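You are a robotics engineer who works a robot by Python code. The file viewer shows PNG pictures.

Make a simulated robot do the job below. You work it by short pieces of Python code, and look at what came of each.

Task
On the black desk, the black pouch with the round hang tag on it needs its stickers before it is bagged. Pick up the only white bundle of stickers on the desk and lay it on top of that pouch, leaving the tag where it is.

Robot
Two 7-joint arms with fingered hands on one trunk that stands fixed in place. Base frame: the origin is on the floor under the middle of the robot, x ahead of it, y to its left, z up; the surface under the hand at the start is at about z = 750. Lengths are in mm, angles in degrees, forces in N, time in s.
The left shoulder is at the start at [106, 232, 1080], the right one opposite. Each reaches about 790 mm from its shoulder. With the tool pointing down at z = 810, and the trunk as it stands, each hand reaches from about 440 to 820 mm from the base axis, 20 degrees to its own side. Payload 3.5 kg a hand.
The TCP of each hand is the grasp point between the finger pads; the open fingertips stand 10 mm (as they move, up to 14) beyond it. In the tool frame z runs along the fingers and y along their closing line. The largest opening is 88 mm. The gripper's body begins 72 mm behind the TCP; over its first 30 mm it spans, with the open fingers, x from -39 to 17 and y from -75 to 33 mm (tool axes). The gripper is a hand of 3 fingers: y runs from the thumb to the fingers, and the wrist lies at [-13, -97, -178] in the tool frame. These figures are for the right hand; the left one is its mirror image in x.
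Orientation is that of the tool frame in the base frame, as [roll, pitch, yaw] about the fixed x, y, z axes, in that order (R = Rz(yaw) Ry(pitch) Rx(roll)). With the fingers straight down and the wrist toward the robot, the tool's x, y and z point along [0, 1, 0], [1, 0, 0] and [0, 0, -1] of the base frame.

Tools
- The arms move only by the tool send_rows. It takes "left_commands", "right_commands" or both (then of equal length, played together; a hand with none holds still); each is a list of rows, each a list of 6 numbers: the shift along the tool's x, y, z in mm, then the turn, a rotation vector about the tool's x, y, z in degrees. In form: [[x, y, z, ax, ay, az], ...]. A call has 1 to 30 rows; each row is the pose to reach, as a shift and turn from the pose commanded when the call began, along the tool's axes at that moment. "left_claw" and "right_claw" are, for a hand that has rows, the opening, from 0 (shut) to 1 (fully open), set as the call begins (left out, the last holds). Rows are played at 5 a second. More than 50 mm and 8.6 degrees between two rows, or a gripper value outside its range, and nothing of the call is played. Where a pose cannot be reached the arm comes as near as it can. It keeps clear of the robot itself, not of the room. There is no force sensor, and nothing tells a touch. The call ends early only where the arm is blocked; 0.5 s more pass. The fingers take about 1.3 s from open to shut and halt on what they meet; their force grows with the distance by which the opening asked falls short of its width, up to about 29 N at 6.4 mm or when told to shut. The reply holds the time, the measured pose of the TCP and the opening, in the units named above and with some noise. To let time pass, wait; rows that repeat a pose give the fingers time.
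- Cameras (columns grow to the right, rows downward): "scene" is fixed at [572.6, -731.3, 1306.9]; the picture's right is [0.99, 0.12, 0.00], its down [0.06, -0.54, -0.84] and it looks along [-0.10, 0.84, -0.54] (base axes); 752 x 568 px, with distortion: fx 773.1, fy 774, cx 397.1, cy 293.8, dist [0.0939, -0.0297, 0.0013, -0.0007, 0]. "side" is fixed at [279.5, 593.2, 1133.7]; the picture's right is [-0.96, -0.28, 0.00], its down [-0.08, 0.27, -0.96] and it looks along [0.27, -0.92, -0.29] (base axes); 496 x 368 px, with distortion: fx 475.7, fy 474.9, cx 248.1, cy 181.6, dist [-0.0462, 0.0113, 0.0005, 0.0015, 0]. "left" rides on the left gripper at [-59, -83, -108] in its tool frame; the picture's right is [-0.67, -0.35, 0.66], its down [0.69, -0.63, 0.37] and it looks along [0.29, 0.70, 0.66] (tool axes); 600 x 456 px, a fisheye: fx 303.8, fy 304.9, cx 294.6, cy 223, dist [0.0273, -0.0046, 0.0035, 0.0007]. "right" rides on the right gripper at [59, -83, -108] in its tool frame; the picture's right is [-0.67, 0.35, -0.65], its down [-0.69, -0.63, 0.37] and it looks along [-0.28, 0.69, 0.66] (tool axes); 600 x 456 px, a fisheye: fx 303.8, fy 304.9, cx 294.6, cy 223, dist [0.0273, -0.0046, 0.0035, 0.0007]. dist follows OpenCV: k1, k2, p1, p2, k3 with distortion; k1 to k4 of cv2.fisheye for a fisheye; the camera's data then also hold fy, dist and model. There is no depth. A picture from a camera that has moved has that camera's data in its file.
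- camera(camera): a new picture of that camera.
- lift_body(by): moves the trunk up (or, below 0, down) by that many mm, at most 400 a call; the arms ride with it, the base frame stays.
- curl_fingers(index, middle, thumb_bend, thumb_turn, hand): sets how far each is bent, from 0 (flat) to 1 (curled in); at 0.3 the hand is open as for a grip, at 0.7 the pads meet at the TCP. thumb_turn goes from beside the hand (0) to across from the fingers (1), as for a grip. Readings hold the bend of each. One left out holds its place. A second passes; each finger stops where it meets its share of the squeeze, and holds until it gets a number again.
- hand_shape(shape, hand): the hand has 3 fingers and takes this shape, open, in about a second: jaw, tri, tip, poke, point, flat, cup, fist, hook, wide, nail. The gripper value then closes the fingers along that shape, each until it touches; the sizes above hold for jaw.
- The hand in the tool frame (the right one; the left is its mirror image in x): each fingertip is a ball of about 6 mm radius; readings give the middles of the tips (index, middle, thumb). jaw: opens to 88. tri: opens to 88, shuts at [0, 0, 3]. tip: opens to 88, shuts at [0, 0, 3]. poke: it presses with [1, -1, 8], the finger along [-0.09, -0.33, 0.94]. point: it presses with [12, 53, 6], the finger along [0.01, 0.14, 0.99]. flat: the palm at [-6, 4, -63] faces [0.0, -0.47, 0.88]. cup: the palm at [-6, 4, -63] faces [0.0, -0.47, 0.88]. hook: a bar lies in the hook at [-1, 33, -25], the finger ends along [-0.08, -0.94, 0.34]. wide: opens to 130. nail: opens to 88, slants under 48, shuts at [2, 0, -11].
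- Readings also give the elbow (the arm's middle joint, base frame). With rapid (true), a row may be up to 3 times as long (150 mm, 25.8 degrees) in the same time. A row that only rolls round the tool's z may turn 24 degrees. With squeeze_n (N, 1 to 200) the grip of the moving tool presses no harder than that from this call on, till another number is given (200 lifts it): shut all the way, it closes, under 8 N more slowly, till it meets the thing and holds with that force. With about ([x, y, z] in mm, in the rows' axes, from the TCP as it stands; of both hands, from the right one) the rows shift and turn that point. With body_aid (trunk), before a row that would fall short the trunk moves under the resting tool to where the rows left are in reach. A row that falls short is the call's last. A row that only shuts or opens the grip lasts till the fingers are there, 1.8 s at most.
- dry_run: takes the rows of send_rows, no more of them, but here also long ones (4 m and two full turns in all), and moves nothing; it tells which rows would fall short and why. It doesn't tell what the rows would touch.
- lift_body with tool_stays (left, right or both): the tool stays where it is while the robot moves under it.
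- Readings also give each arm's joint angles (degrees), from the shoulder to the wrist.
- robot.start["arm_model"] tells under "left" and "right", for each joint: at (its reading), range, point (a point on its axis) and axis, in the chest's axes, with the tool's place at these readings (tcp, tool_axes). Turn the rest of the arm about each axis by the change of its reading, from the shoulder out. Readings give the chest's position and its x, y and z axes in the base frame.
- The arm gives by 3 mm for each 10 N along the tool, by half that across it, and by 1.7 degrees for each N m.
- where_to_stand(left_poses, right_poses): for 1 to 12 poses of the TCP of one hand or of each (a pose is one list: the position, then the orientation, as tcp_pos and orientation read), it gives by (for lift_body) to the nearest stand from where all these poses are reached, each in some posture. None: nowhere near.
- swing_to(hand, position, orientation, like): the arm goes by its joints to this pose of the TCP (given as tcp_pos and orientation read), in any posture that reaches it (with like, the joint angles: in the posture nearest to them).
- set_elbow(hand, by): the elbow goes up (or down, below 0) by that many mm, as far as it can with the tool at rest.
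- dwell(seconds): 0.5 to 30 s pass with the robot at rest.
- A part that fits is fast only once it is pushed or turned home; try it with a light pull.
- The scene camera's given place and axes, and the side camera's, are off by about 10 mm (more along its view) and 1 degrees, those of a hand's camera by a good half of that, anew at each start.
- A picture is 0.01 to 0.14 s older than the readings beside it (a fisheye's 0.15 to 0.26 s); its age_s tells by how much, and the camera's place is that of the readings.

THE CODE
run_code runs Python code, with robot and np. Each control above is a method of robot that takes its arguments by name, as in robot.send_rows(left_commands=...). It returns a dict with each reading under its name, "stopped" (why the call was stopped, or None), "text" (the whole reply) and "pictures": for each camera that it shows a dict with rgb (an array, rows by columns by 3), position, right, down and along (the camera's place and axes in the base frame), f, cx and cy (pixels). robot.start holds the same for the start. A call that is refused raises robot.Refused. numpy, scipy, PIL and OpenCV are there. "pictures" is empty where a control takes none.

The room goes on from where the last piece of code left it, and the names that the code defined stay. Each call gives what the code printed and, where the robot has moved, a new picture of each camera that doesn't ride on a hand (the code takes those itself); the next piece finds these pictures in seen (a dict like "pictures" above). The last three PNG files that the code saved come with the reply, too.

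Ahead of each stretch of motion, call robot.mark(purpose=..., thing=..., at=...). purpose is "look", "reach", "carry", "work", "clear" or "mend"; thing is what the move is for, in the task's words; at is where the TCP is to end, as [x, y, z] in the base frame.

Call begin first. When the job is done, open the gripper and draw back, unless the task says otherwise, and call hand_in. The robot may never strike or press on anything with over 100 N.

Request:
begin()

```text
The code runs in /workdir/runs/start0.
t: 0.0
left_tcp_pos: [471.4, 97.7, 981.2]
left_orientation: [-180.0, 0.0, 90.0]
left_width: 87.8
left_shape: jaw
left_bend: [0.3, 0.3, 0.3, 0.97]
left_fingertips: [[-5.1, 49.3, 2.2], [8.7, 49.8, 2.9], [0.3, -50.0, 0.2]]
left_joint angles: [113.3, 64.4, -75.9, 129.9, 104.5, -103.6, 125.1]
left_elbow: [339.1, 394.5, 1177.5]
right_tcp_pos: [459.4, -335.7, 1030.2]
right_orientation: [179.9, 0.0, 89.8]
right_width: 87.3
right_shape: jaw
right_bend: [0.3, 0.3, 0.3, 0.97]
right_fingertips: [[4.5, 48.6, 1.9], [-9.5, 50.1, 3.2], [0.1, -50.2, 1.2]]
right_joint angles: [26.3, 105.0, 12.6, 124.2, 115.6, -88.1, 71.7]
right_elbow: [141.3, -522.6, 1143.4]
trunk travel left (down, up): [-150.0, 305.0]
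chest position: [46.8, -0.8, 1067.2]
chest axes: [[0.9695, 0.0002, -0.2451], [0.0, 1.0, 0.0008], [0.2451, -0.0008, 0.9695]]
at 0 s; pictures: scene, side
```

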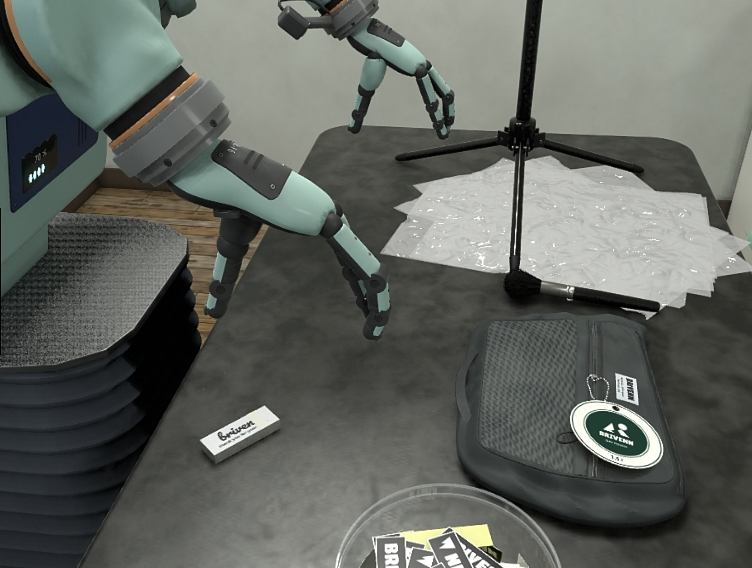

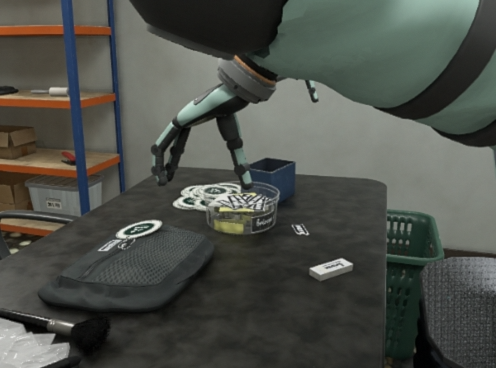

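```python
from PIL import Image
import cv2, json
print(robot.start.keys())
P={}
for c in ['scene','side','left','right']:
    r=robot.camera(camera=c)
    p=r['pictures'][c]; P[c]=p
    print(c,{k:v for k,v in p.items() if k!='rgb'})
Image.fromarray(P['right']['rgb']).resize((1200,912),Image.LANCZOS).save('r.png')
Image.fromarray(P['left']['rgb']).resize((1200,912),Image.LANCZOS).save('l.png')
Image.fromarray(P['scene']['rgb']).resize((1504,1136),Image.LANCZOS).save('s.png')
print(robot.start['arm_model'])
```

```text
dict_keys(['stopped', 'text', 't', 'left_tcp_pos', 'left_orientation', 'left_width', 'left_shape', 'left_bend', 'left_fingertips', 'left_joint angles', 'left_elbow', 'right_tcp_pos', 'right_orientation', 'right_width', 'right_shape', 'right_bend', 'right_fingertips', 'right_joint angles', 'right_elbow', 'trunk travel left (down, up)', 'chest position', 'chest axes', 'pictures', 'arm_model'])
scene {'position': array([ 572.6, -731.3, 1306.9]), 'right': array([0.9929, 0.1186, 0.    ]), 'down': array([ 0.064 , -0.5353, -0.8422]), 'along': array([-0.0999,  0.8363, -0.5391]), 'f': 773.1, 'cx': 397.1, 'cy': 293.8, 'fy': 774.0, 'dist': array([ 0.0939, -0.0297,  0.0013, -0.0007,  0.    ]), 'model': 'radial', 'age_s': 0.073}
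side {'position': array([ 279.5,  593.2, 1133.7]), 'right': array([-0.9597, -0.281 ,  0.    ]), 'down': array([-0.0801,  0.2737, -0.9585]), 'along': array([ 0.2694, -0.9198, -0.2852]), 'f': 475.7, 'cx': 248.1, 'cy': 181.6, 'fy': 474.9, 'dist': array([-0.0462,  0.0113,  0.0005,  0.0015,  0.    ]), 'model': 'radial', 'age_s': 0.109}
left {'position': array([ 387.2,   40.7, 1089.8]), 'right': array([-0.3494, -0.6689, -0.6561]), 'down': array([-0.6303,  0.686 , -0.3637]), 'along': array([ 0.6934,  0.2864, -0.6612]), 'f': 303.8, 'cx': 294.6, 'cy': 223.0, 'fy': 304.9, 'dist': array([ 0.0273, -0.0046,  0.0035,  0.0007]), 'model': 'fisheye', 'age_s': 0.217}
right {'position': array([ 375.6, -279.1, 1137.9]), 'right': array([ 0.3483, -0.6705,  0.6551]), 'down': array([-0.6311, -0.6845, -0.3651]), 'along': array([ 0.6931, -0.2863, -0.6615]), 'f': 303.8, 'cx': 294.6, 'cy': 223.0, 'fy': 304.9, 'dist': array([ 0.0273, -0.0046,  0.0035,  0.0007]), 'model': 'fisheye', 'age_s': 0.214}
{'left': {'at': [113.25, 64.41, -75.86, 129.86, 104.5, -103.64, 125.13], 'range': [[-66.0, 170.0], [-23.0, 147.0], [-147.0, 147.0], [2.0, 144.0], [-164.0, 164.0], [-164.0, 164.0], [-172.0, 172.0]], 'point': [[36.2, 173.9, 0.4], [54.4, 233.1, 27.0], [110.6, 289.3, 69.8], [257.9, 398.0, 178.3], [284.6, 306.2, 186.8], [290.0, 112.5, 171.0], [333.0, 112.5, 136.6]], 'axis': [[0.0008, -0.9556, -0.2947], [-0.3978, -0.2707, 0.8766], [-0.6226, -0.6222, -0.4747], [0.5504, 0.0831, -0.8308], [-0.028, 0.9963, 0.0811], [-0.8329, 0.4982, -0.2409], [-0.7808, 0.0008, 0.6248]], 'slides': [False, False, False, False, False, False, False], 'tcp': [427.9, 99.7, 22.7], 'tool_axes': [[0.0002, 1.0, -0.0009], [0.9689, 0.0, 0.2475], [0.2475, -0.001, -0.9689]]}, 'right': {'at': [26.29, 105.02, 12.56, 124.23, 115.61, -88.15, 71.71],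 'range': [[-66.0, 170.0], [-23.0, 147.0], [-147.0, 147.0], [2.0, 144.0], [-164.0, 164.0], [-164.0, 164.0], [-172.0, 172.0]], 'point': [[36.1, -172.1, 0.7], [44.9, -238.9, 2.7], [46.3, -326.0, 26.6], [72.1, -524.2, 99.6], [143.0, -481.3, 147.8], [266.1, -347.2, 216.1], [309.1, -347.3, 181.7]], 'axis': [[-0.0012, -0.9551, 0.2963], [-0.8951, -0.1311, -0.4261], [0.0157, -0.9645, 0.2637], [-0.6296, 0.1954, 0.752], [0.6334, 0.6896, 0.3511], [0.9038, -0.2727, 0.3298], [0.7809, -0.0013, -0.6246]], 'slides': [False, False, False, False, False, False, False], 'tcp': [404.1, -334.8, 67.8], 'tool_axes': [[0.0012, 1.0, -0.0006], [0.9688, -0.001, 0.2478], [0.2478, -0.0008, -0.9688]]}}
at 0 s; pictures: r.png, l.png, s.png
```

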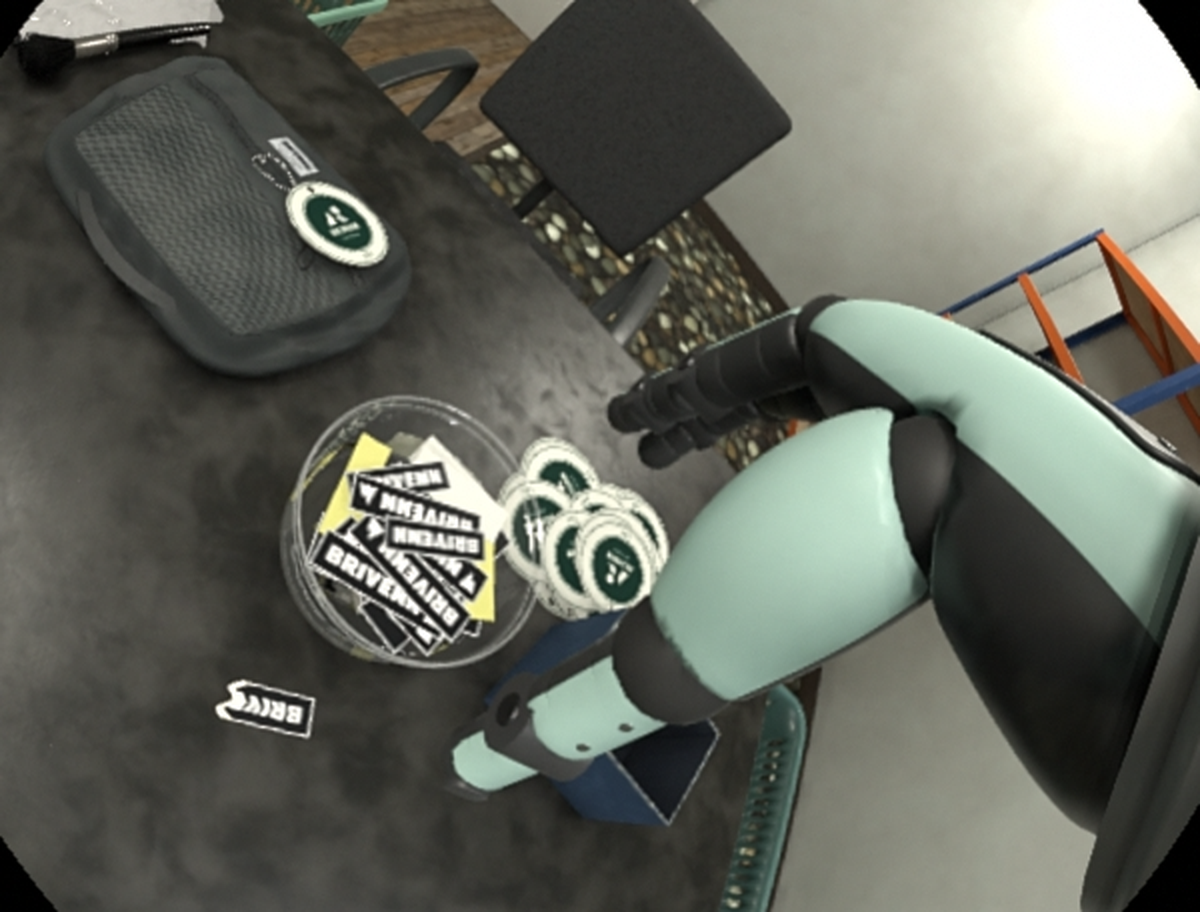

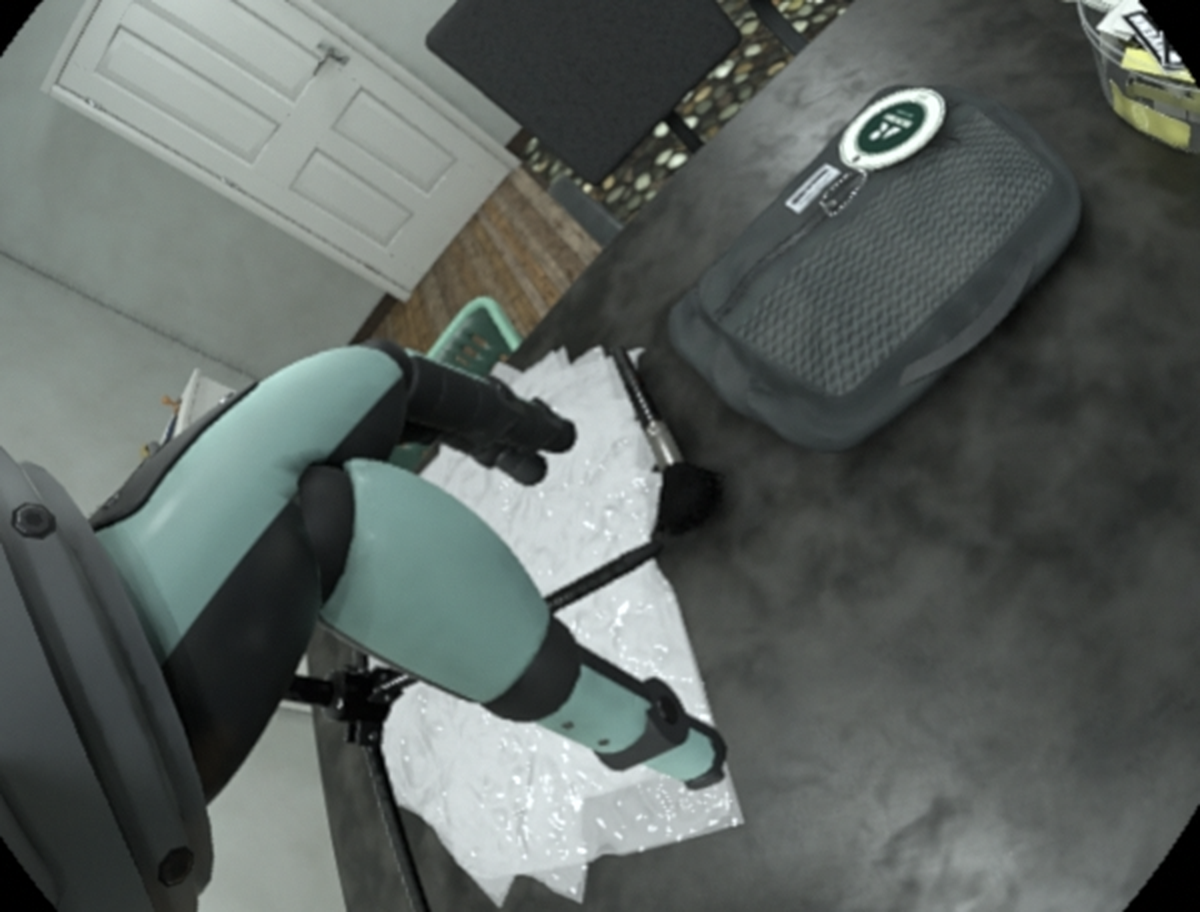

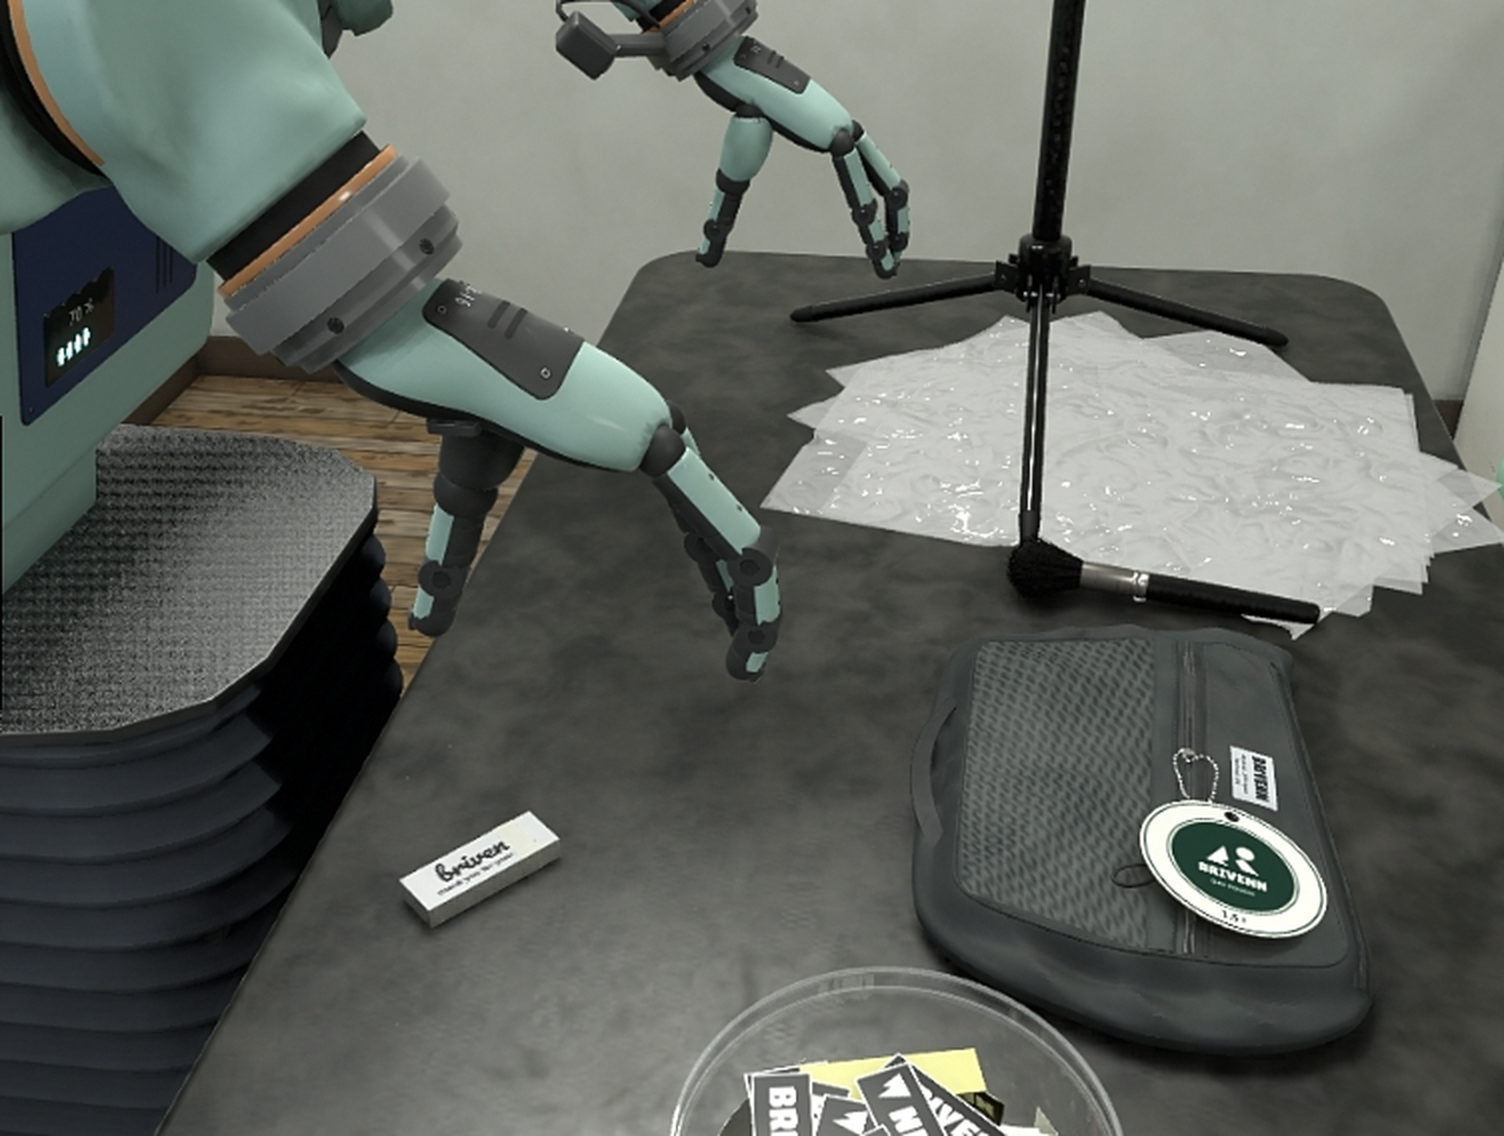

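```python
def crop(img,x0,y0,x1,y1,s,name,grid=10):
    im=Image.fromarray(img[y0:y1,x0:x1]).resize(((x1-x0)*s,(y1-y0)*s),Image.BICUBIC)
    from PIL import ImageDraw
    d=ImageDraw.Draw(im)
    for x in range((x0//grid+1)*grid,x1,grid):
        d.line([((x-x0+.5)*s,0),((x-x0+.5)*s,8)],fill=(255,0,0)); d.text(((x-x0+.5)*s+2,8),str(x),fill=(255,80,80))
    for y in range((y0//grid+1)*grid,y1,grid):
        d.line([(0,(y-y0+.5)*s),(8,(y-y0+.5)*s)],fill=(255,0,0)); d.text((10,(y-y0+.5)*s-4),str(y),fill=(255,80,80))
    if name: im.save(name)
    return im
crop(P['scene']['rgb'],185,390,295,475,10,'a.png')
crop(P['side']['rgb'],295,245,370,295,14,'b.png')
Image.fromarray(P['side']['rgb']).resize((1488,1104),Image.LANCZOS).save('c.png')
```

```text
at 0 s; pictures: a.png, b.png, c.png
```

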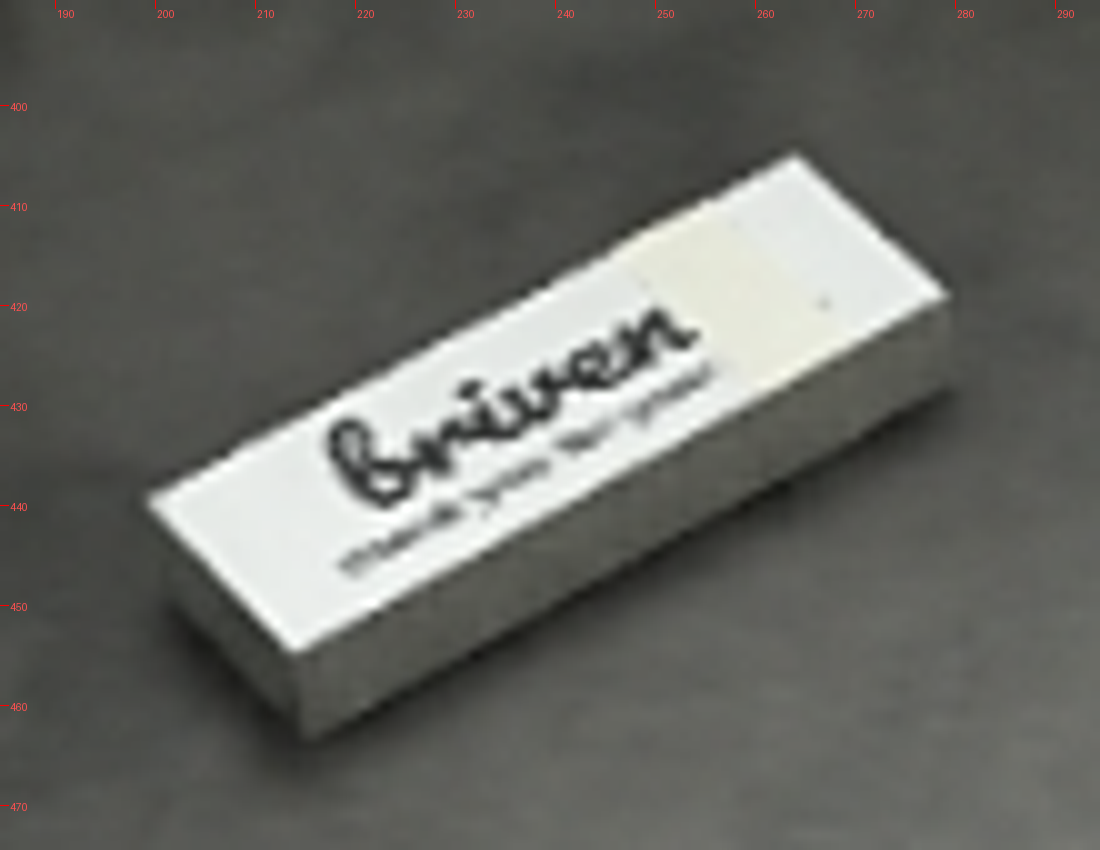

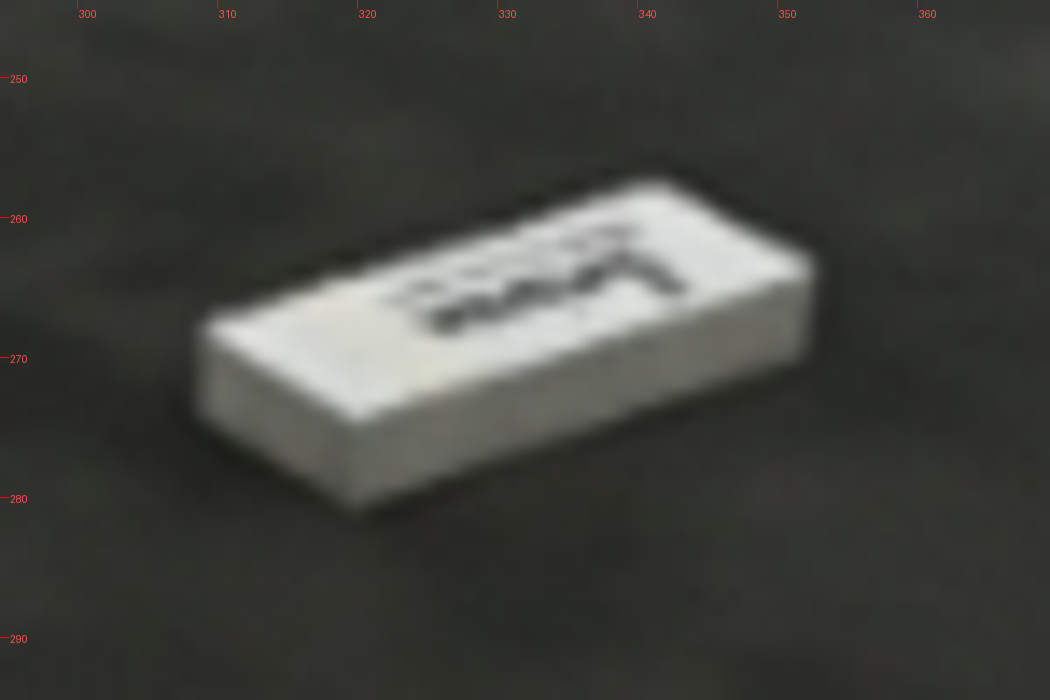

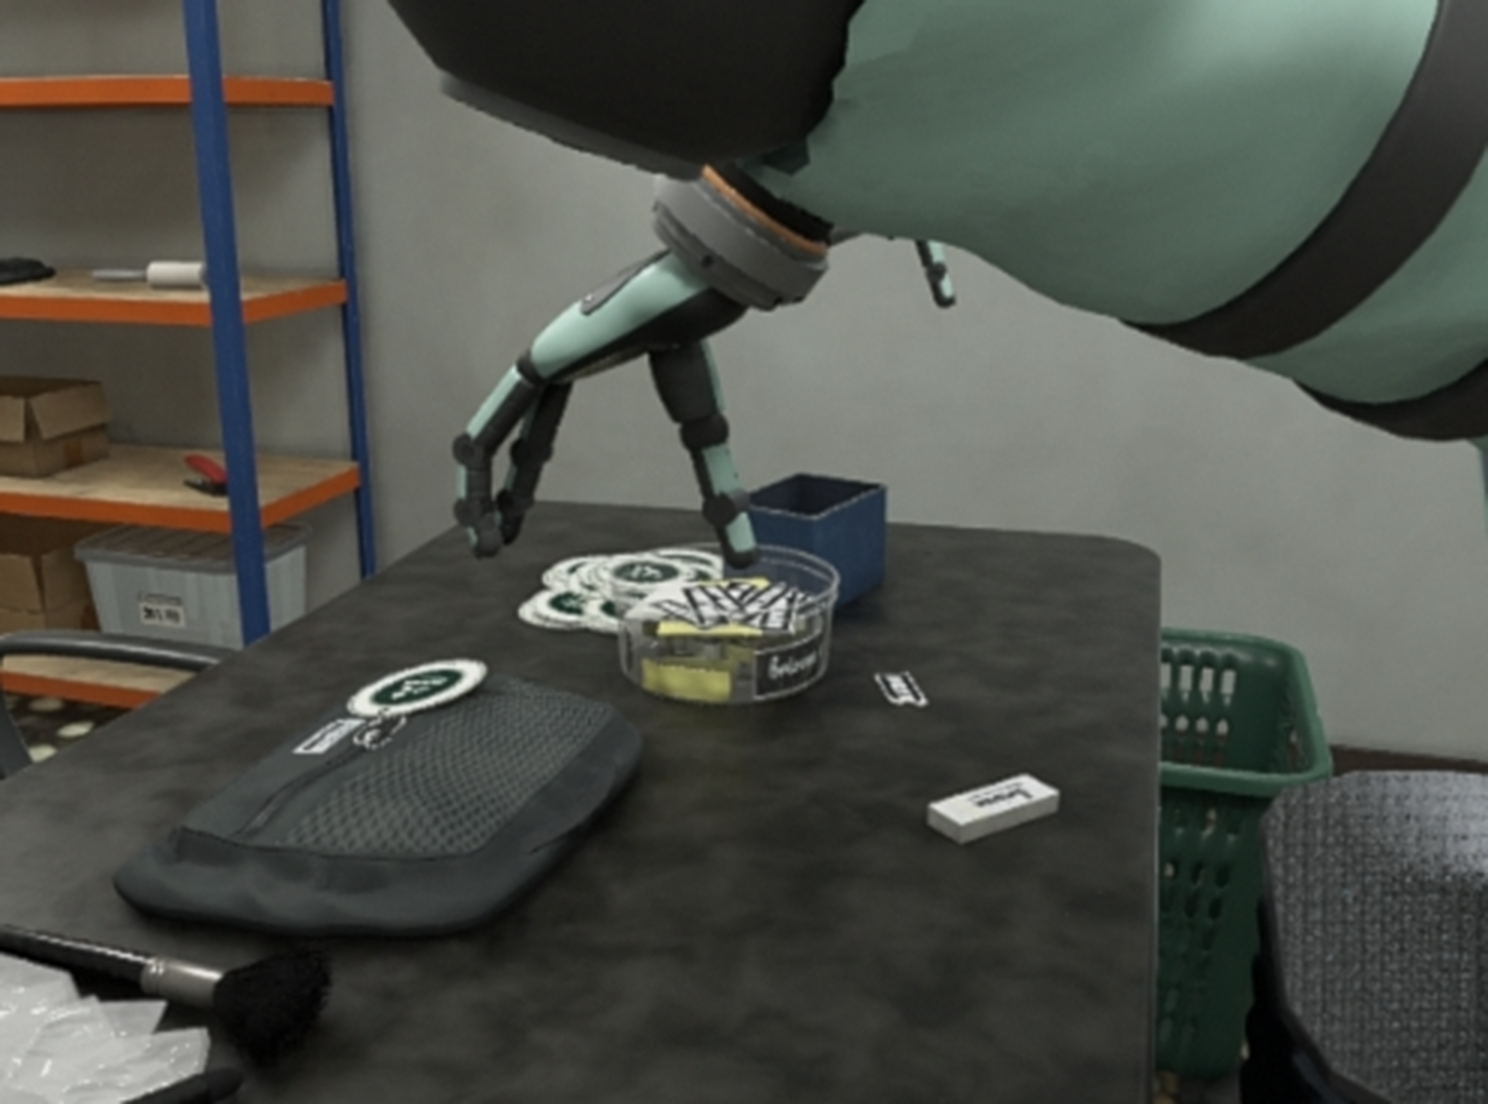

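```python
from scipy.spatial.transform import Rotation as Rot
def K(p): return np.array([[p['f'],0,p['cx']],[0,p['fy'],p['cy']],[0,0,1.]])
def Rc(p):
    M=np.array([p['right'],p['down'],p['along']]).T
    u,s,v=np.linalg.svd(M); return u@v
def ray(p,uv):
    a=np.array(uv,float).reshape(1,1,2)
    if p['model']=='fisheye': n=cv2.fisheye.undistortPoints(a,K(p),np.array(p['dist']))
    else: n=cv2.undistortPoints(a,K(p),np.array(p['dist']))
    d=Rc(p)@np.array([*n.ravel(),1]); return np.array(p['position'],float),d/np.linalg.norm(d)
def proj(p,X):
    X=np.atleast_2d(X).astype(float); c=(X-p['position'])@Rc(p)
    if p['model']=='fisheye': u,_=cv2.fisheye.projectPoints(c.reshape(-1,1,3),np.zeros(3),np.zeros(3),K(p),np.array(p['dist']))
    else: u,_=cv2.projectPoints(c,np.zeros(3),np.zeros(3),K(p),np.array(p['dist']))
    return u.reshape(-1,2)
def onz(p,uv,z):
    o,d=ray(p,uv); return o+d*(z-o[2])/d[2]
def tri(obs):
    A=np.zeros((3,3));b=np.zeros(3);rs=[]
    for p,uv in obs:
        o,d=ray(p,uv);M=np.eye(3)-np.outer(d,d);A+=M;b+=M@o;rs.append((o,M))
    X=np.linalg.solve(A,b); return X,[round(float(np.linalg.norm(M@(X-o))),1) for o,M in rs]
np.set_printoptions(precision=1,suppress=True)
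sc=dict(A=(198,439.3),B=(263,404.3),C=(278.5,418.7),D=(213.2,454.7))
sd=dict(A=(352.8,263.3),B=(320,274.5),C=(308.5,267.7),D=(341.3,257.2))
for k in sc: print(k,tri([(P['scene'],sc[k]),(P['side'],sd[k])]),onz(P['scene'],sc[k],761),onz(P['side'],sd[k],761))
def Rof(o): return Rot.from_euler('xyz',o,degrees=True).as_matrix()
S=robot.start
tips={}
for h in ['left','right']:
    tips[h]=np.array(S[h+'_tcp_pos'])+np.array(S[h+'_fingertips'])@Rof(S[h+'_orientation']).T
    print(h,tips[h]); 
    for c in ['scene','side',h]: print(c,proj(P[c],tips[h]))
print('tag',tri([(P['scene'],(616.5,434)),(P['side'],(139,229.5)),(P['right'],(168.5,111.7)),(P['left'],(446,64))]))
def mark(im,box,s,pts,col=(255,0,0)):
    from PIL import ImageDraw
    d=ImageDraw.Draw(im)
    for u,v in pts:
        x=(u-box[0]+.5)*s;y=(v-box[1]+.5)*s
        d.ellipse([x-3,y-3,x+3,y+3],outline=col,width=2)
    return im
allt=np.vstack([tips['left'],tips['right']])
b=(190,260,410,360);mark(crop(P['scene']['rgb'],*b,6,None),b,6,proj(P['scene'],allt)).save('a.png')
b=(330,80,470,150);mark(crop(P['scene']['rgb'],*b,9,None),b,9,proj(P['scene'],allt)).save('b.png')
b=(140,70,330,200);mark(crop(P['side']['rgb'],*b,7,None),b,7,proj(P['side'],allt)).save('c.png')
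```

```text
A (array([ 311.2, -179.6,  763. ]), [4.8, 4.8]) [ 305. -177.  761.] [ 315.8 -180.   761. ]
B (array([ 360.5, -120.6,  763.2]), [4.1, 4.1]) [ 355.4 -118.1  761. ] [ 364.9 -122.7  761. ]
C (array([ 382.6, -140.2,  762.9]), [4.5, 4.5]) [ 377.4 -138.4  761. ] [ 387.3 -142.   761. ]
D (array([ 332.9, -198.4,  762.9]), [4.8, 4.8]) [ 326.9 -196.3  761. ] [ 337.6 -199.1  761. ]
left [[520.7  92.6 979. ]
 [521.2 106.4 978.3]
 [421.4  98.  981. ]]
scene [[438.2 143.9]
 [439.5 139.9]
 [351.7 136.5]]
side [[172.4 174.9]
 [167.  178.5]
 [250.7 181.1]]
left [[280.1 209.1]
 [265.8 224.9]
 [347.3 366.7]]
right [[ 508.  -331.4 1028.4]
 [ 509.5 -345.4 1027.1]
 [ 409.2 -335.4 1028.9]]
scene [[370.8 319.6]
 [369.8 334.2]
 [216.9 312.3]]
side [[268.6  95.8]
 [269.5  95.7]
 [318.6  97. ]]
right [[310.6 209.7]
 [324.8 225.2]
 [239.6 366.8]]
tag (array([ 712.6, -153.6,  789.4]), [3.1, 1.9, 1.7, 5.5])
at 0 s; pictures: a.png, b.png, c.png
```

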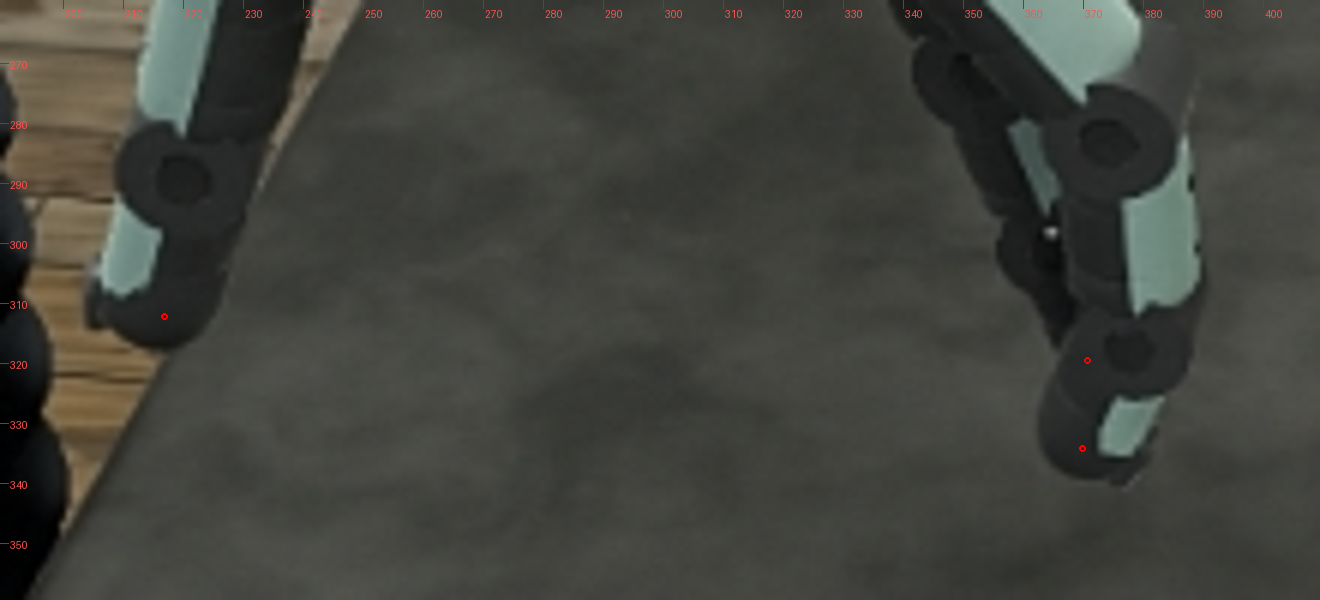

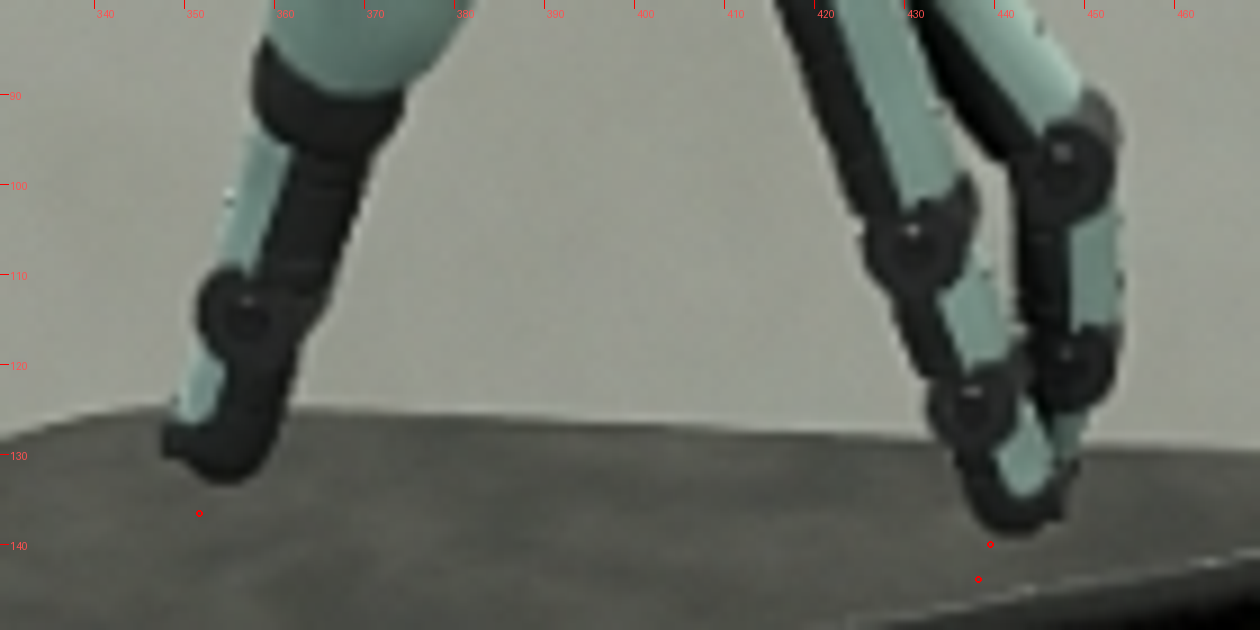

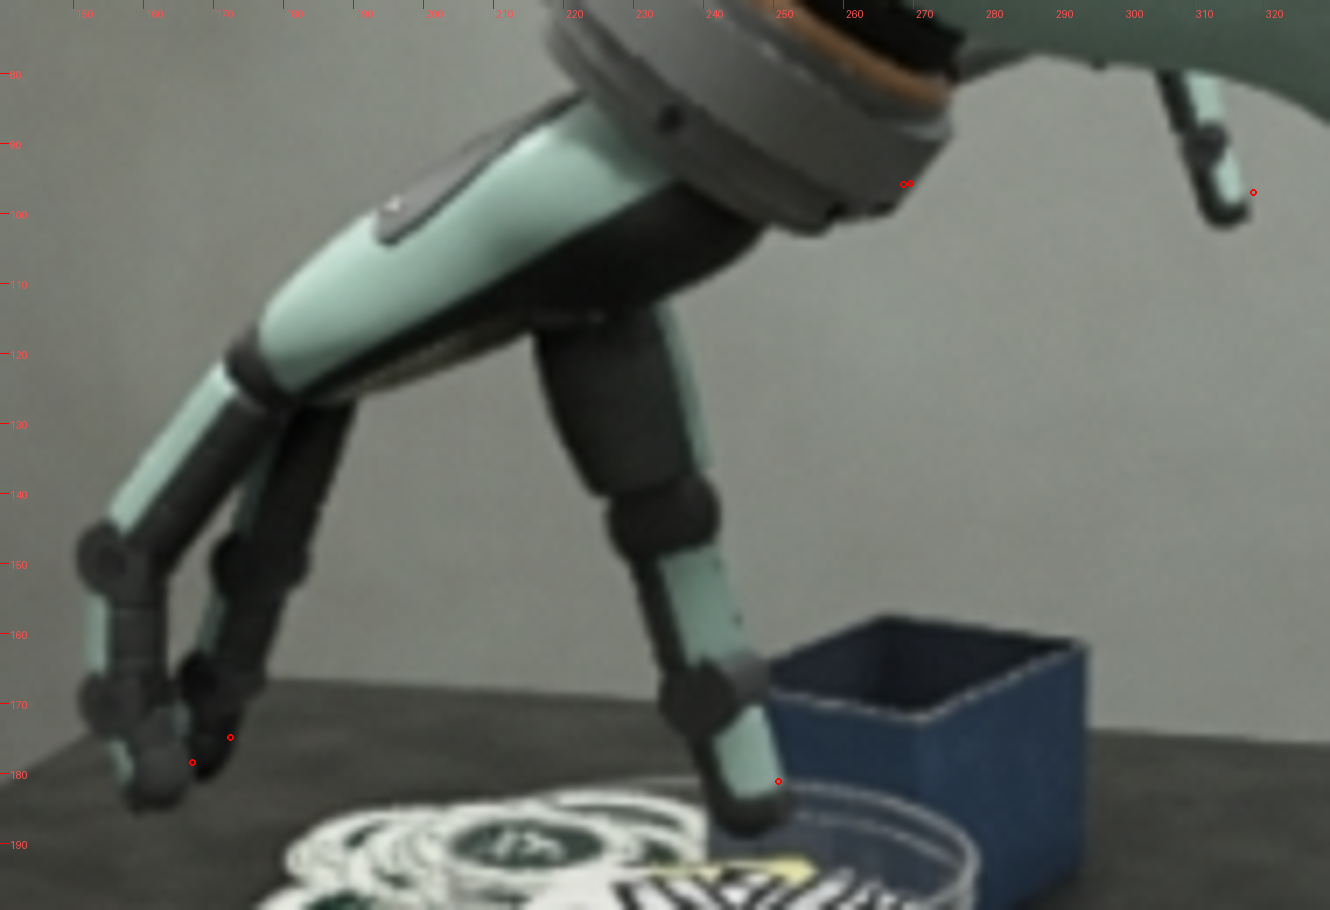

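```python
def gam(a,g=0.65): return (255*(a/255.)**g).astype(np.uint8)
crop(gam(P['scene']['rgb']),445,260,700,535,5,'a.png')
crop(gam(P['side']['rgb']),20,205,230,360,7,'b.png')
crop(gam(P['right']['rgb']),0,0,220,195,6,'c.png')
```

```text
at 0 s; pictures: a.png, b.png, c.png
```

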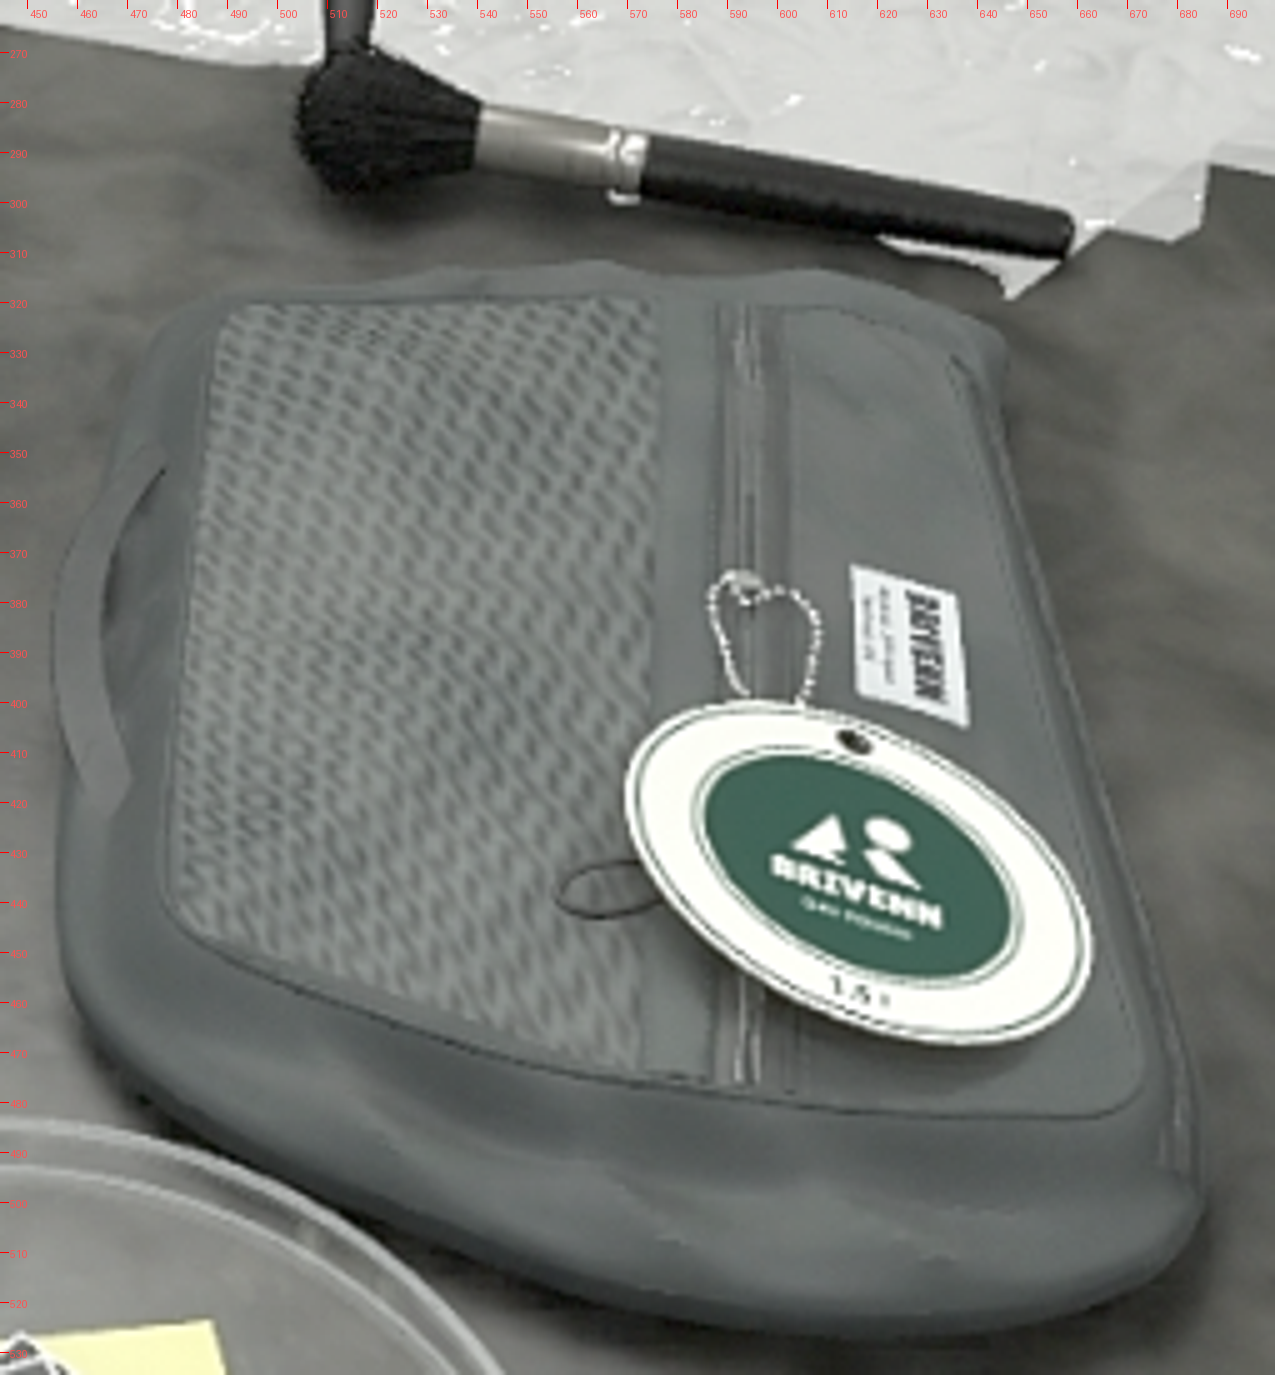

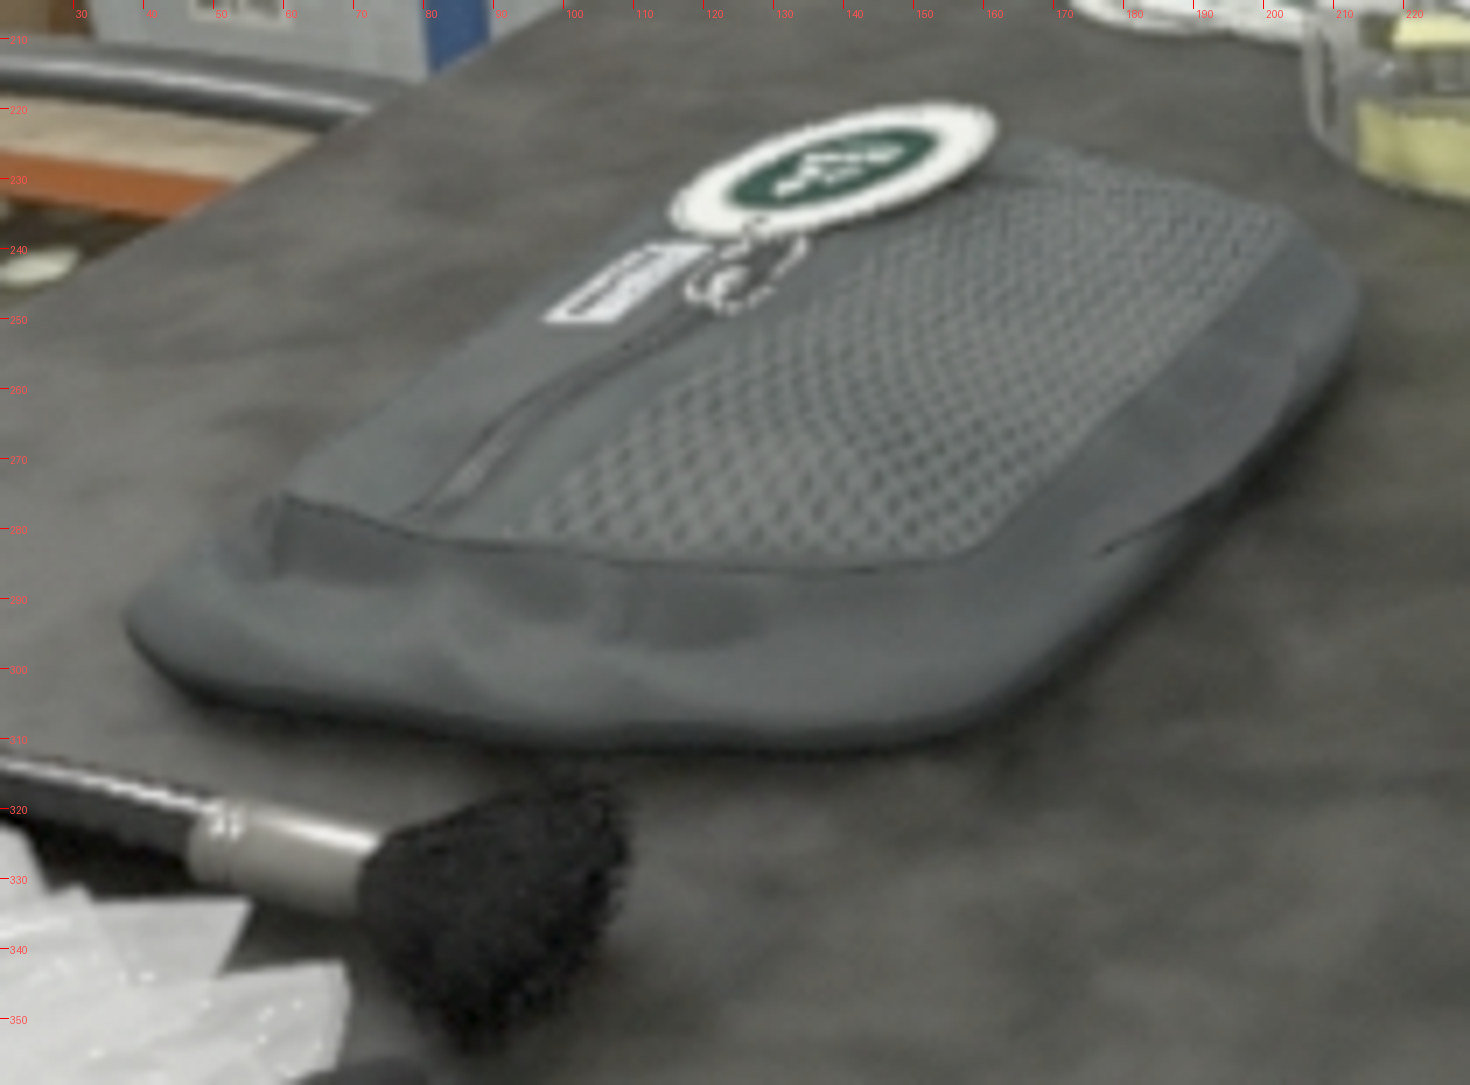

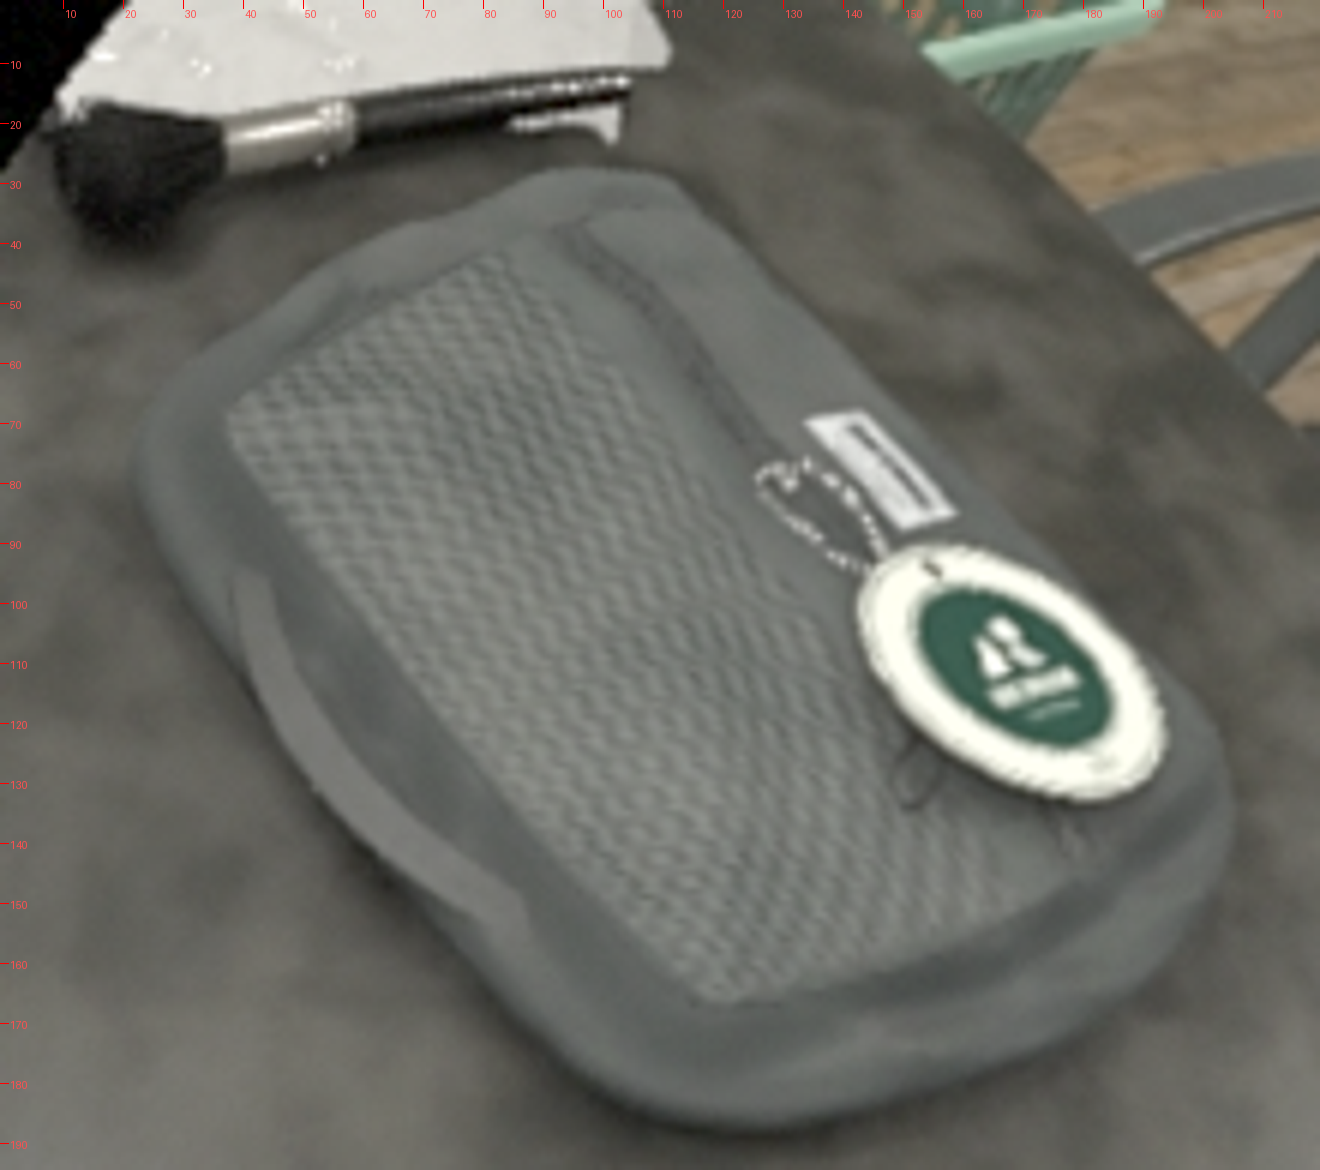

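```python
crop(gam(P['left']['rgb']),290,30,550,270,5,'a.png')
crop(gam(P['right']['rgb']),95,320,175,385,10,'b.png')
crop(gam(P['side']['rgb']),280,215,320,245,20,'c.png')
```

```text
at 0 s; pictures: a.png, b.png, c.png
```

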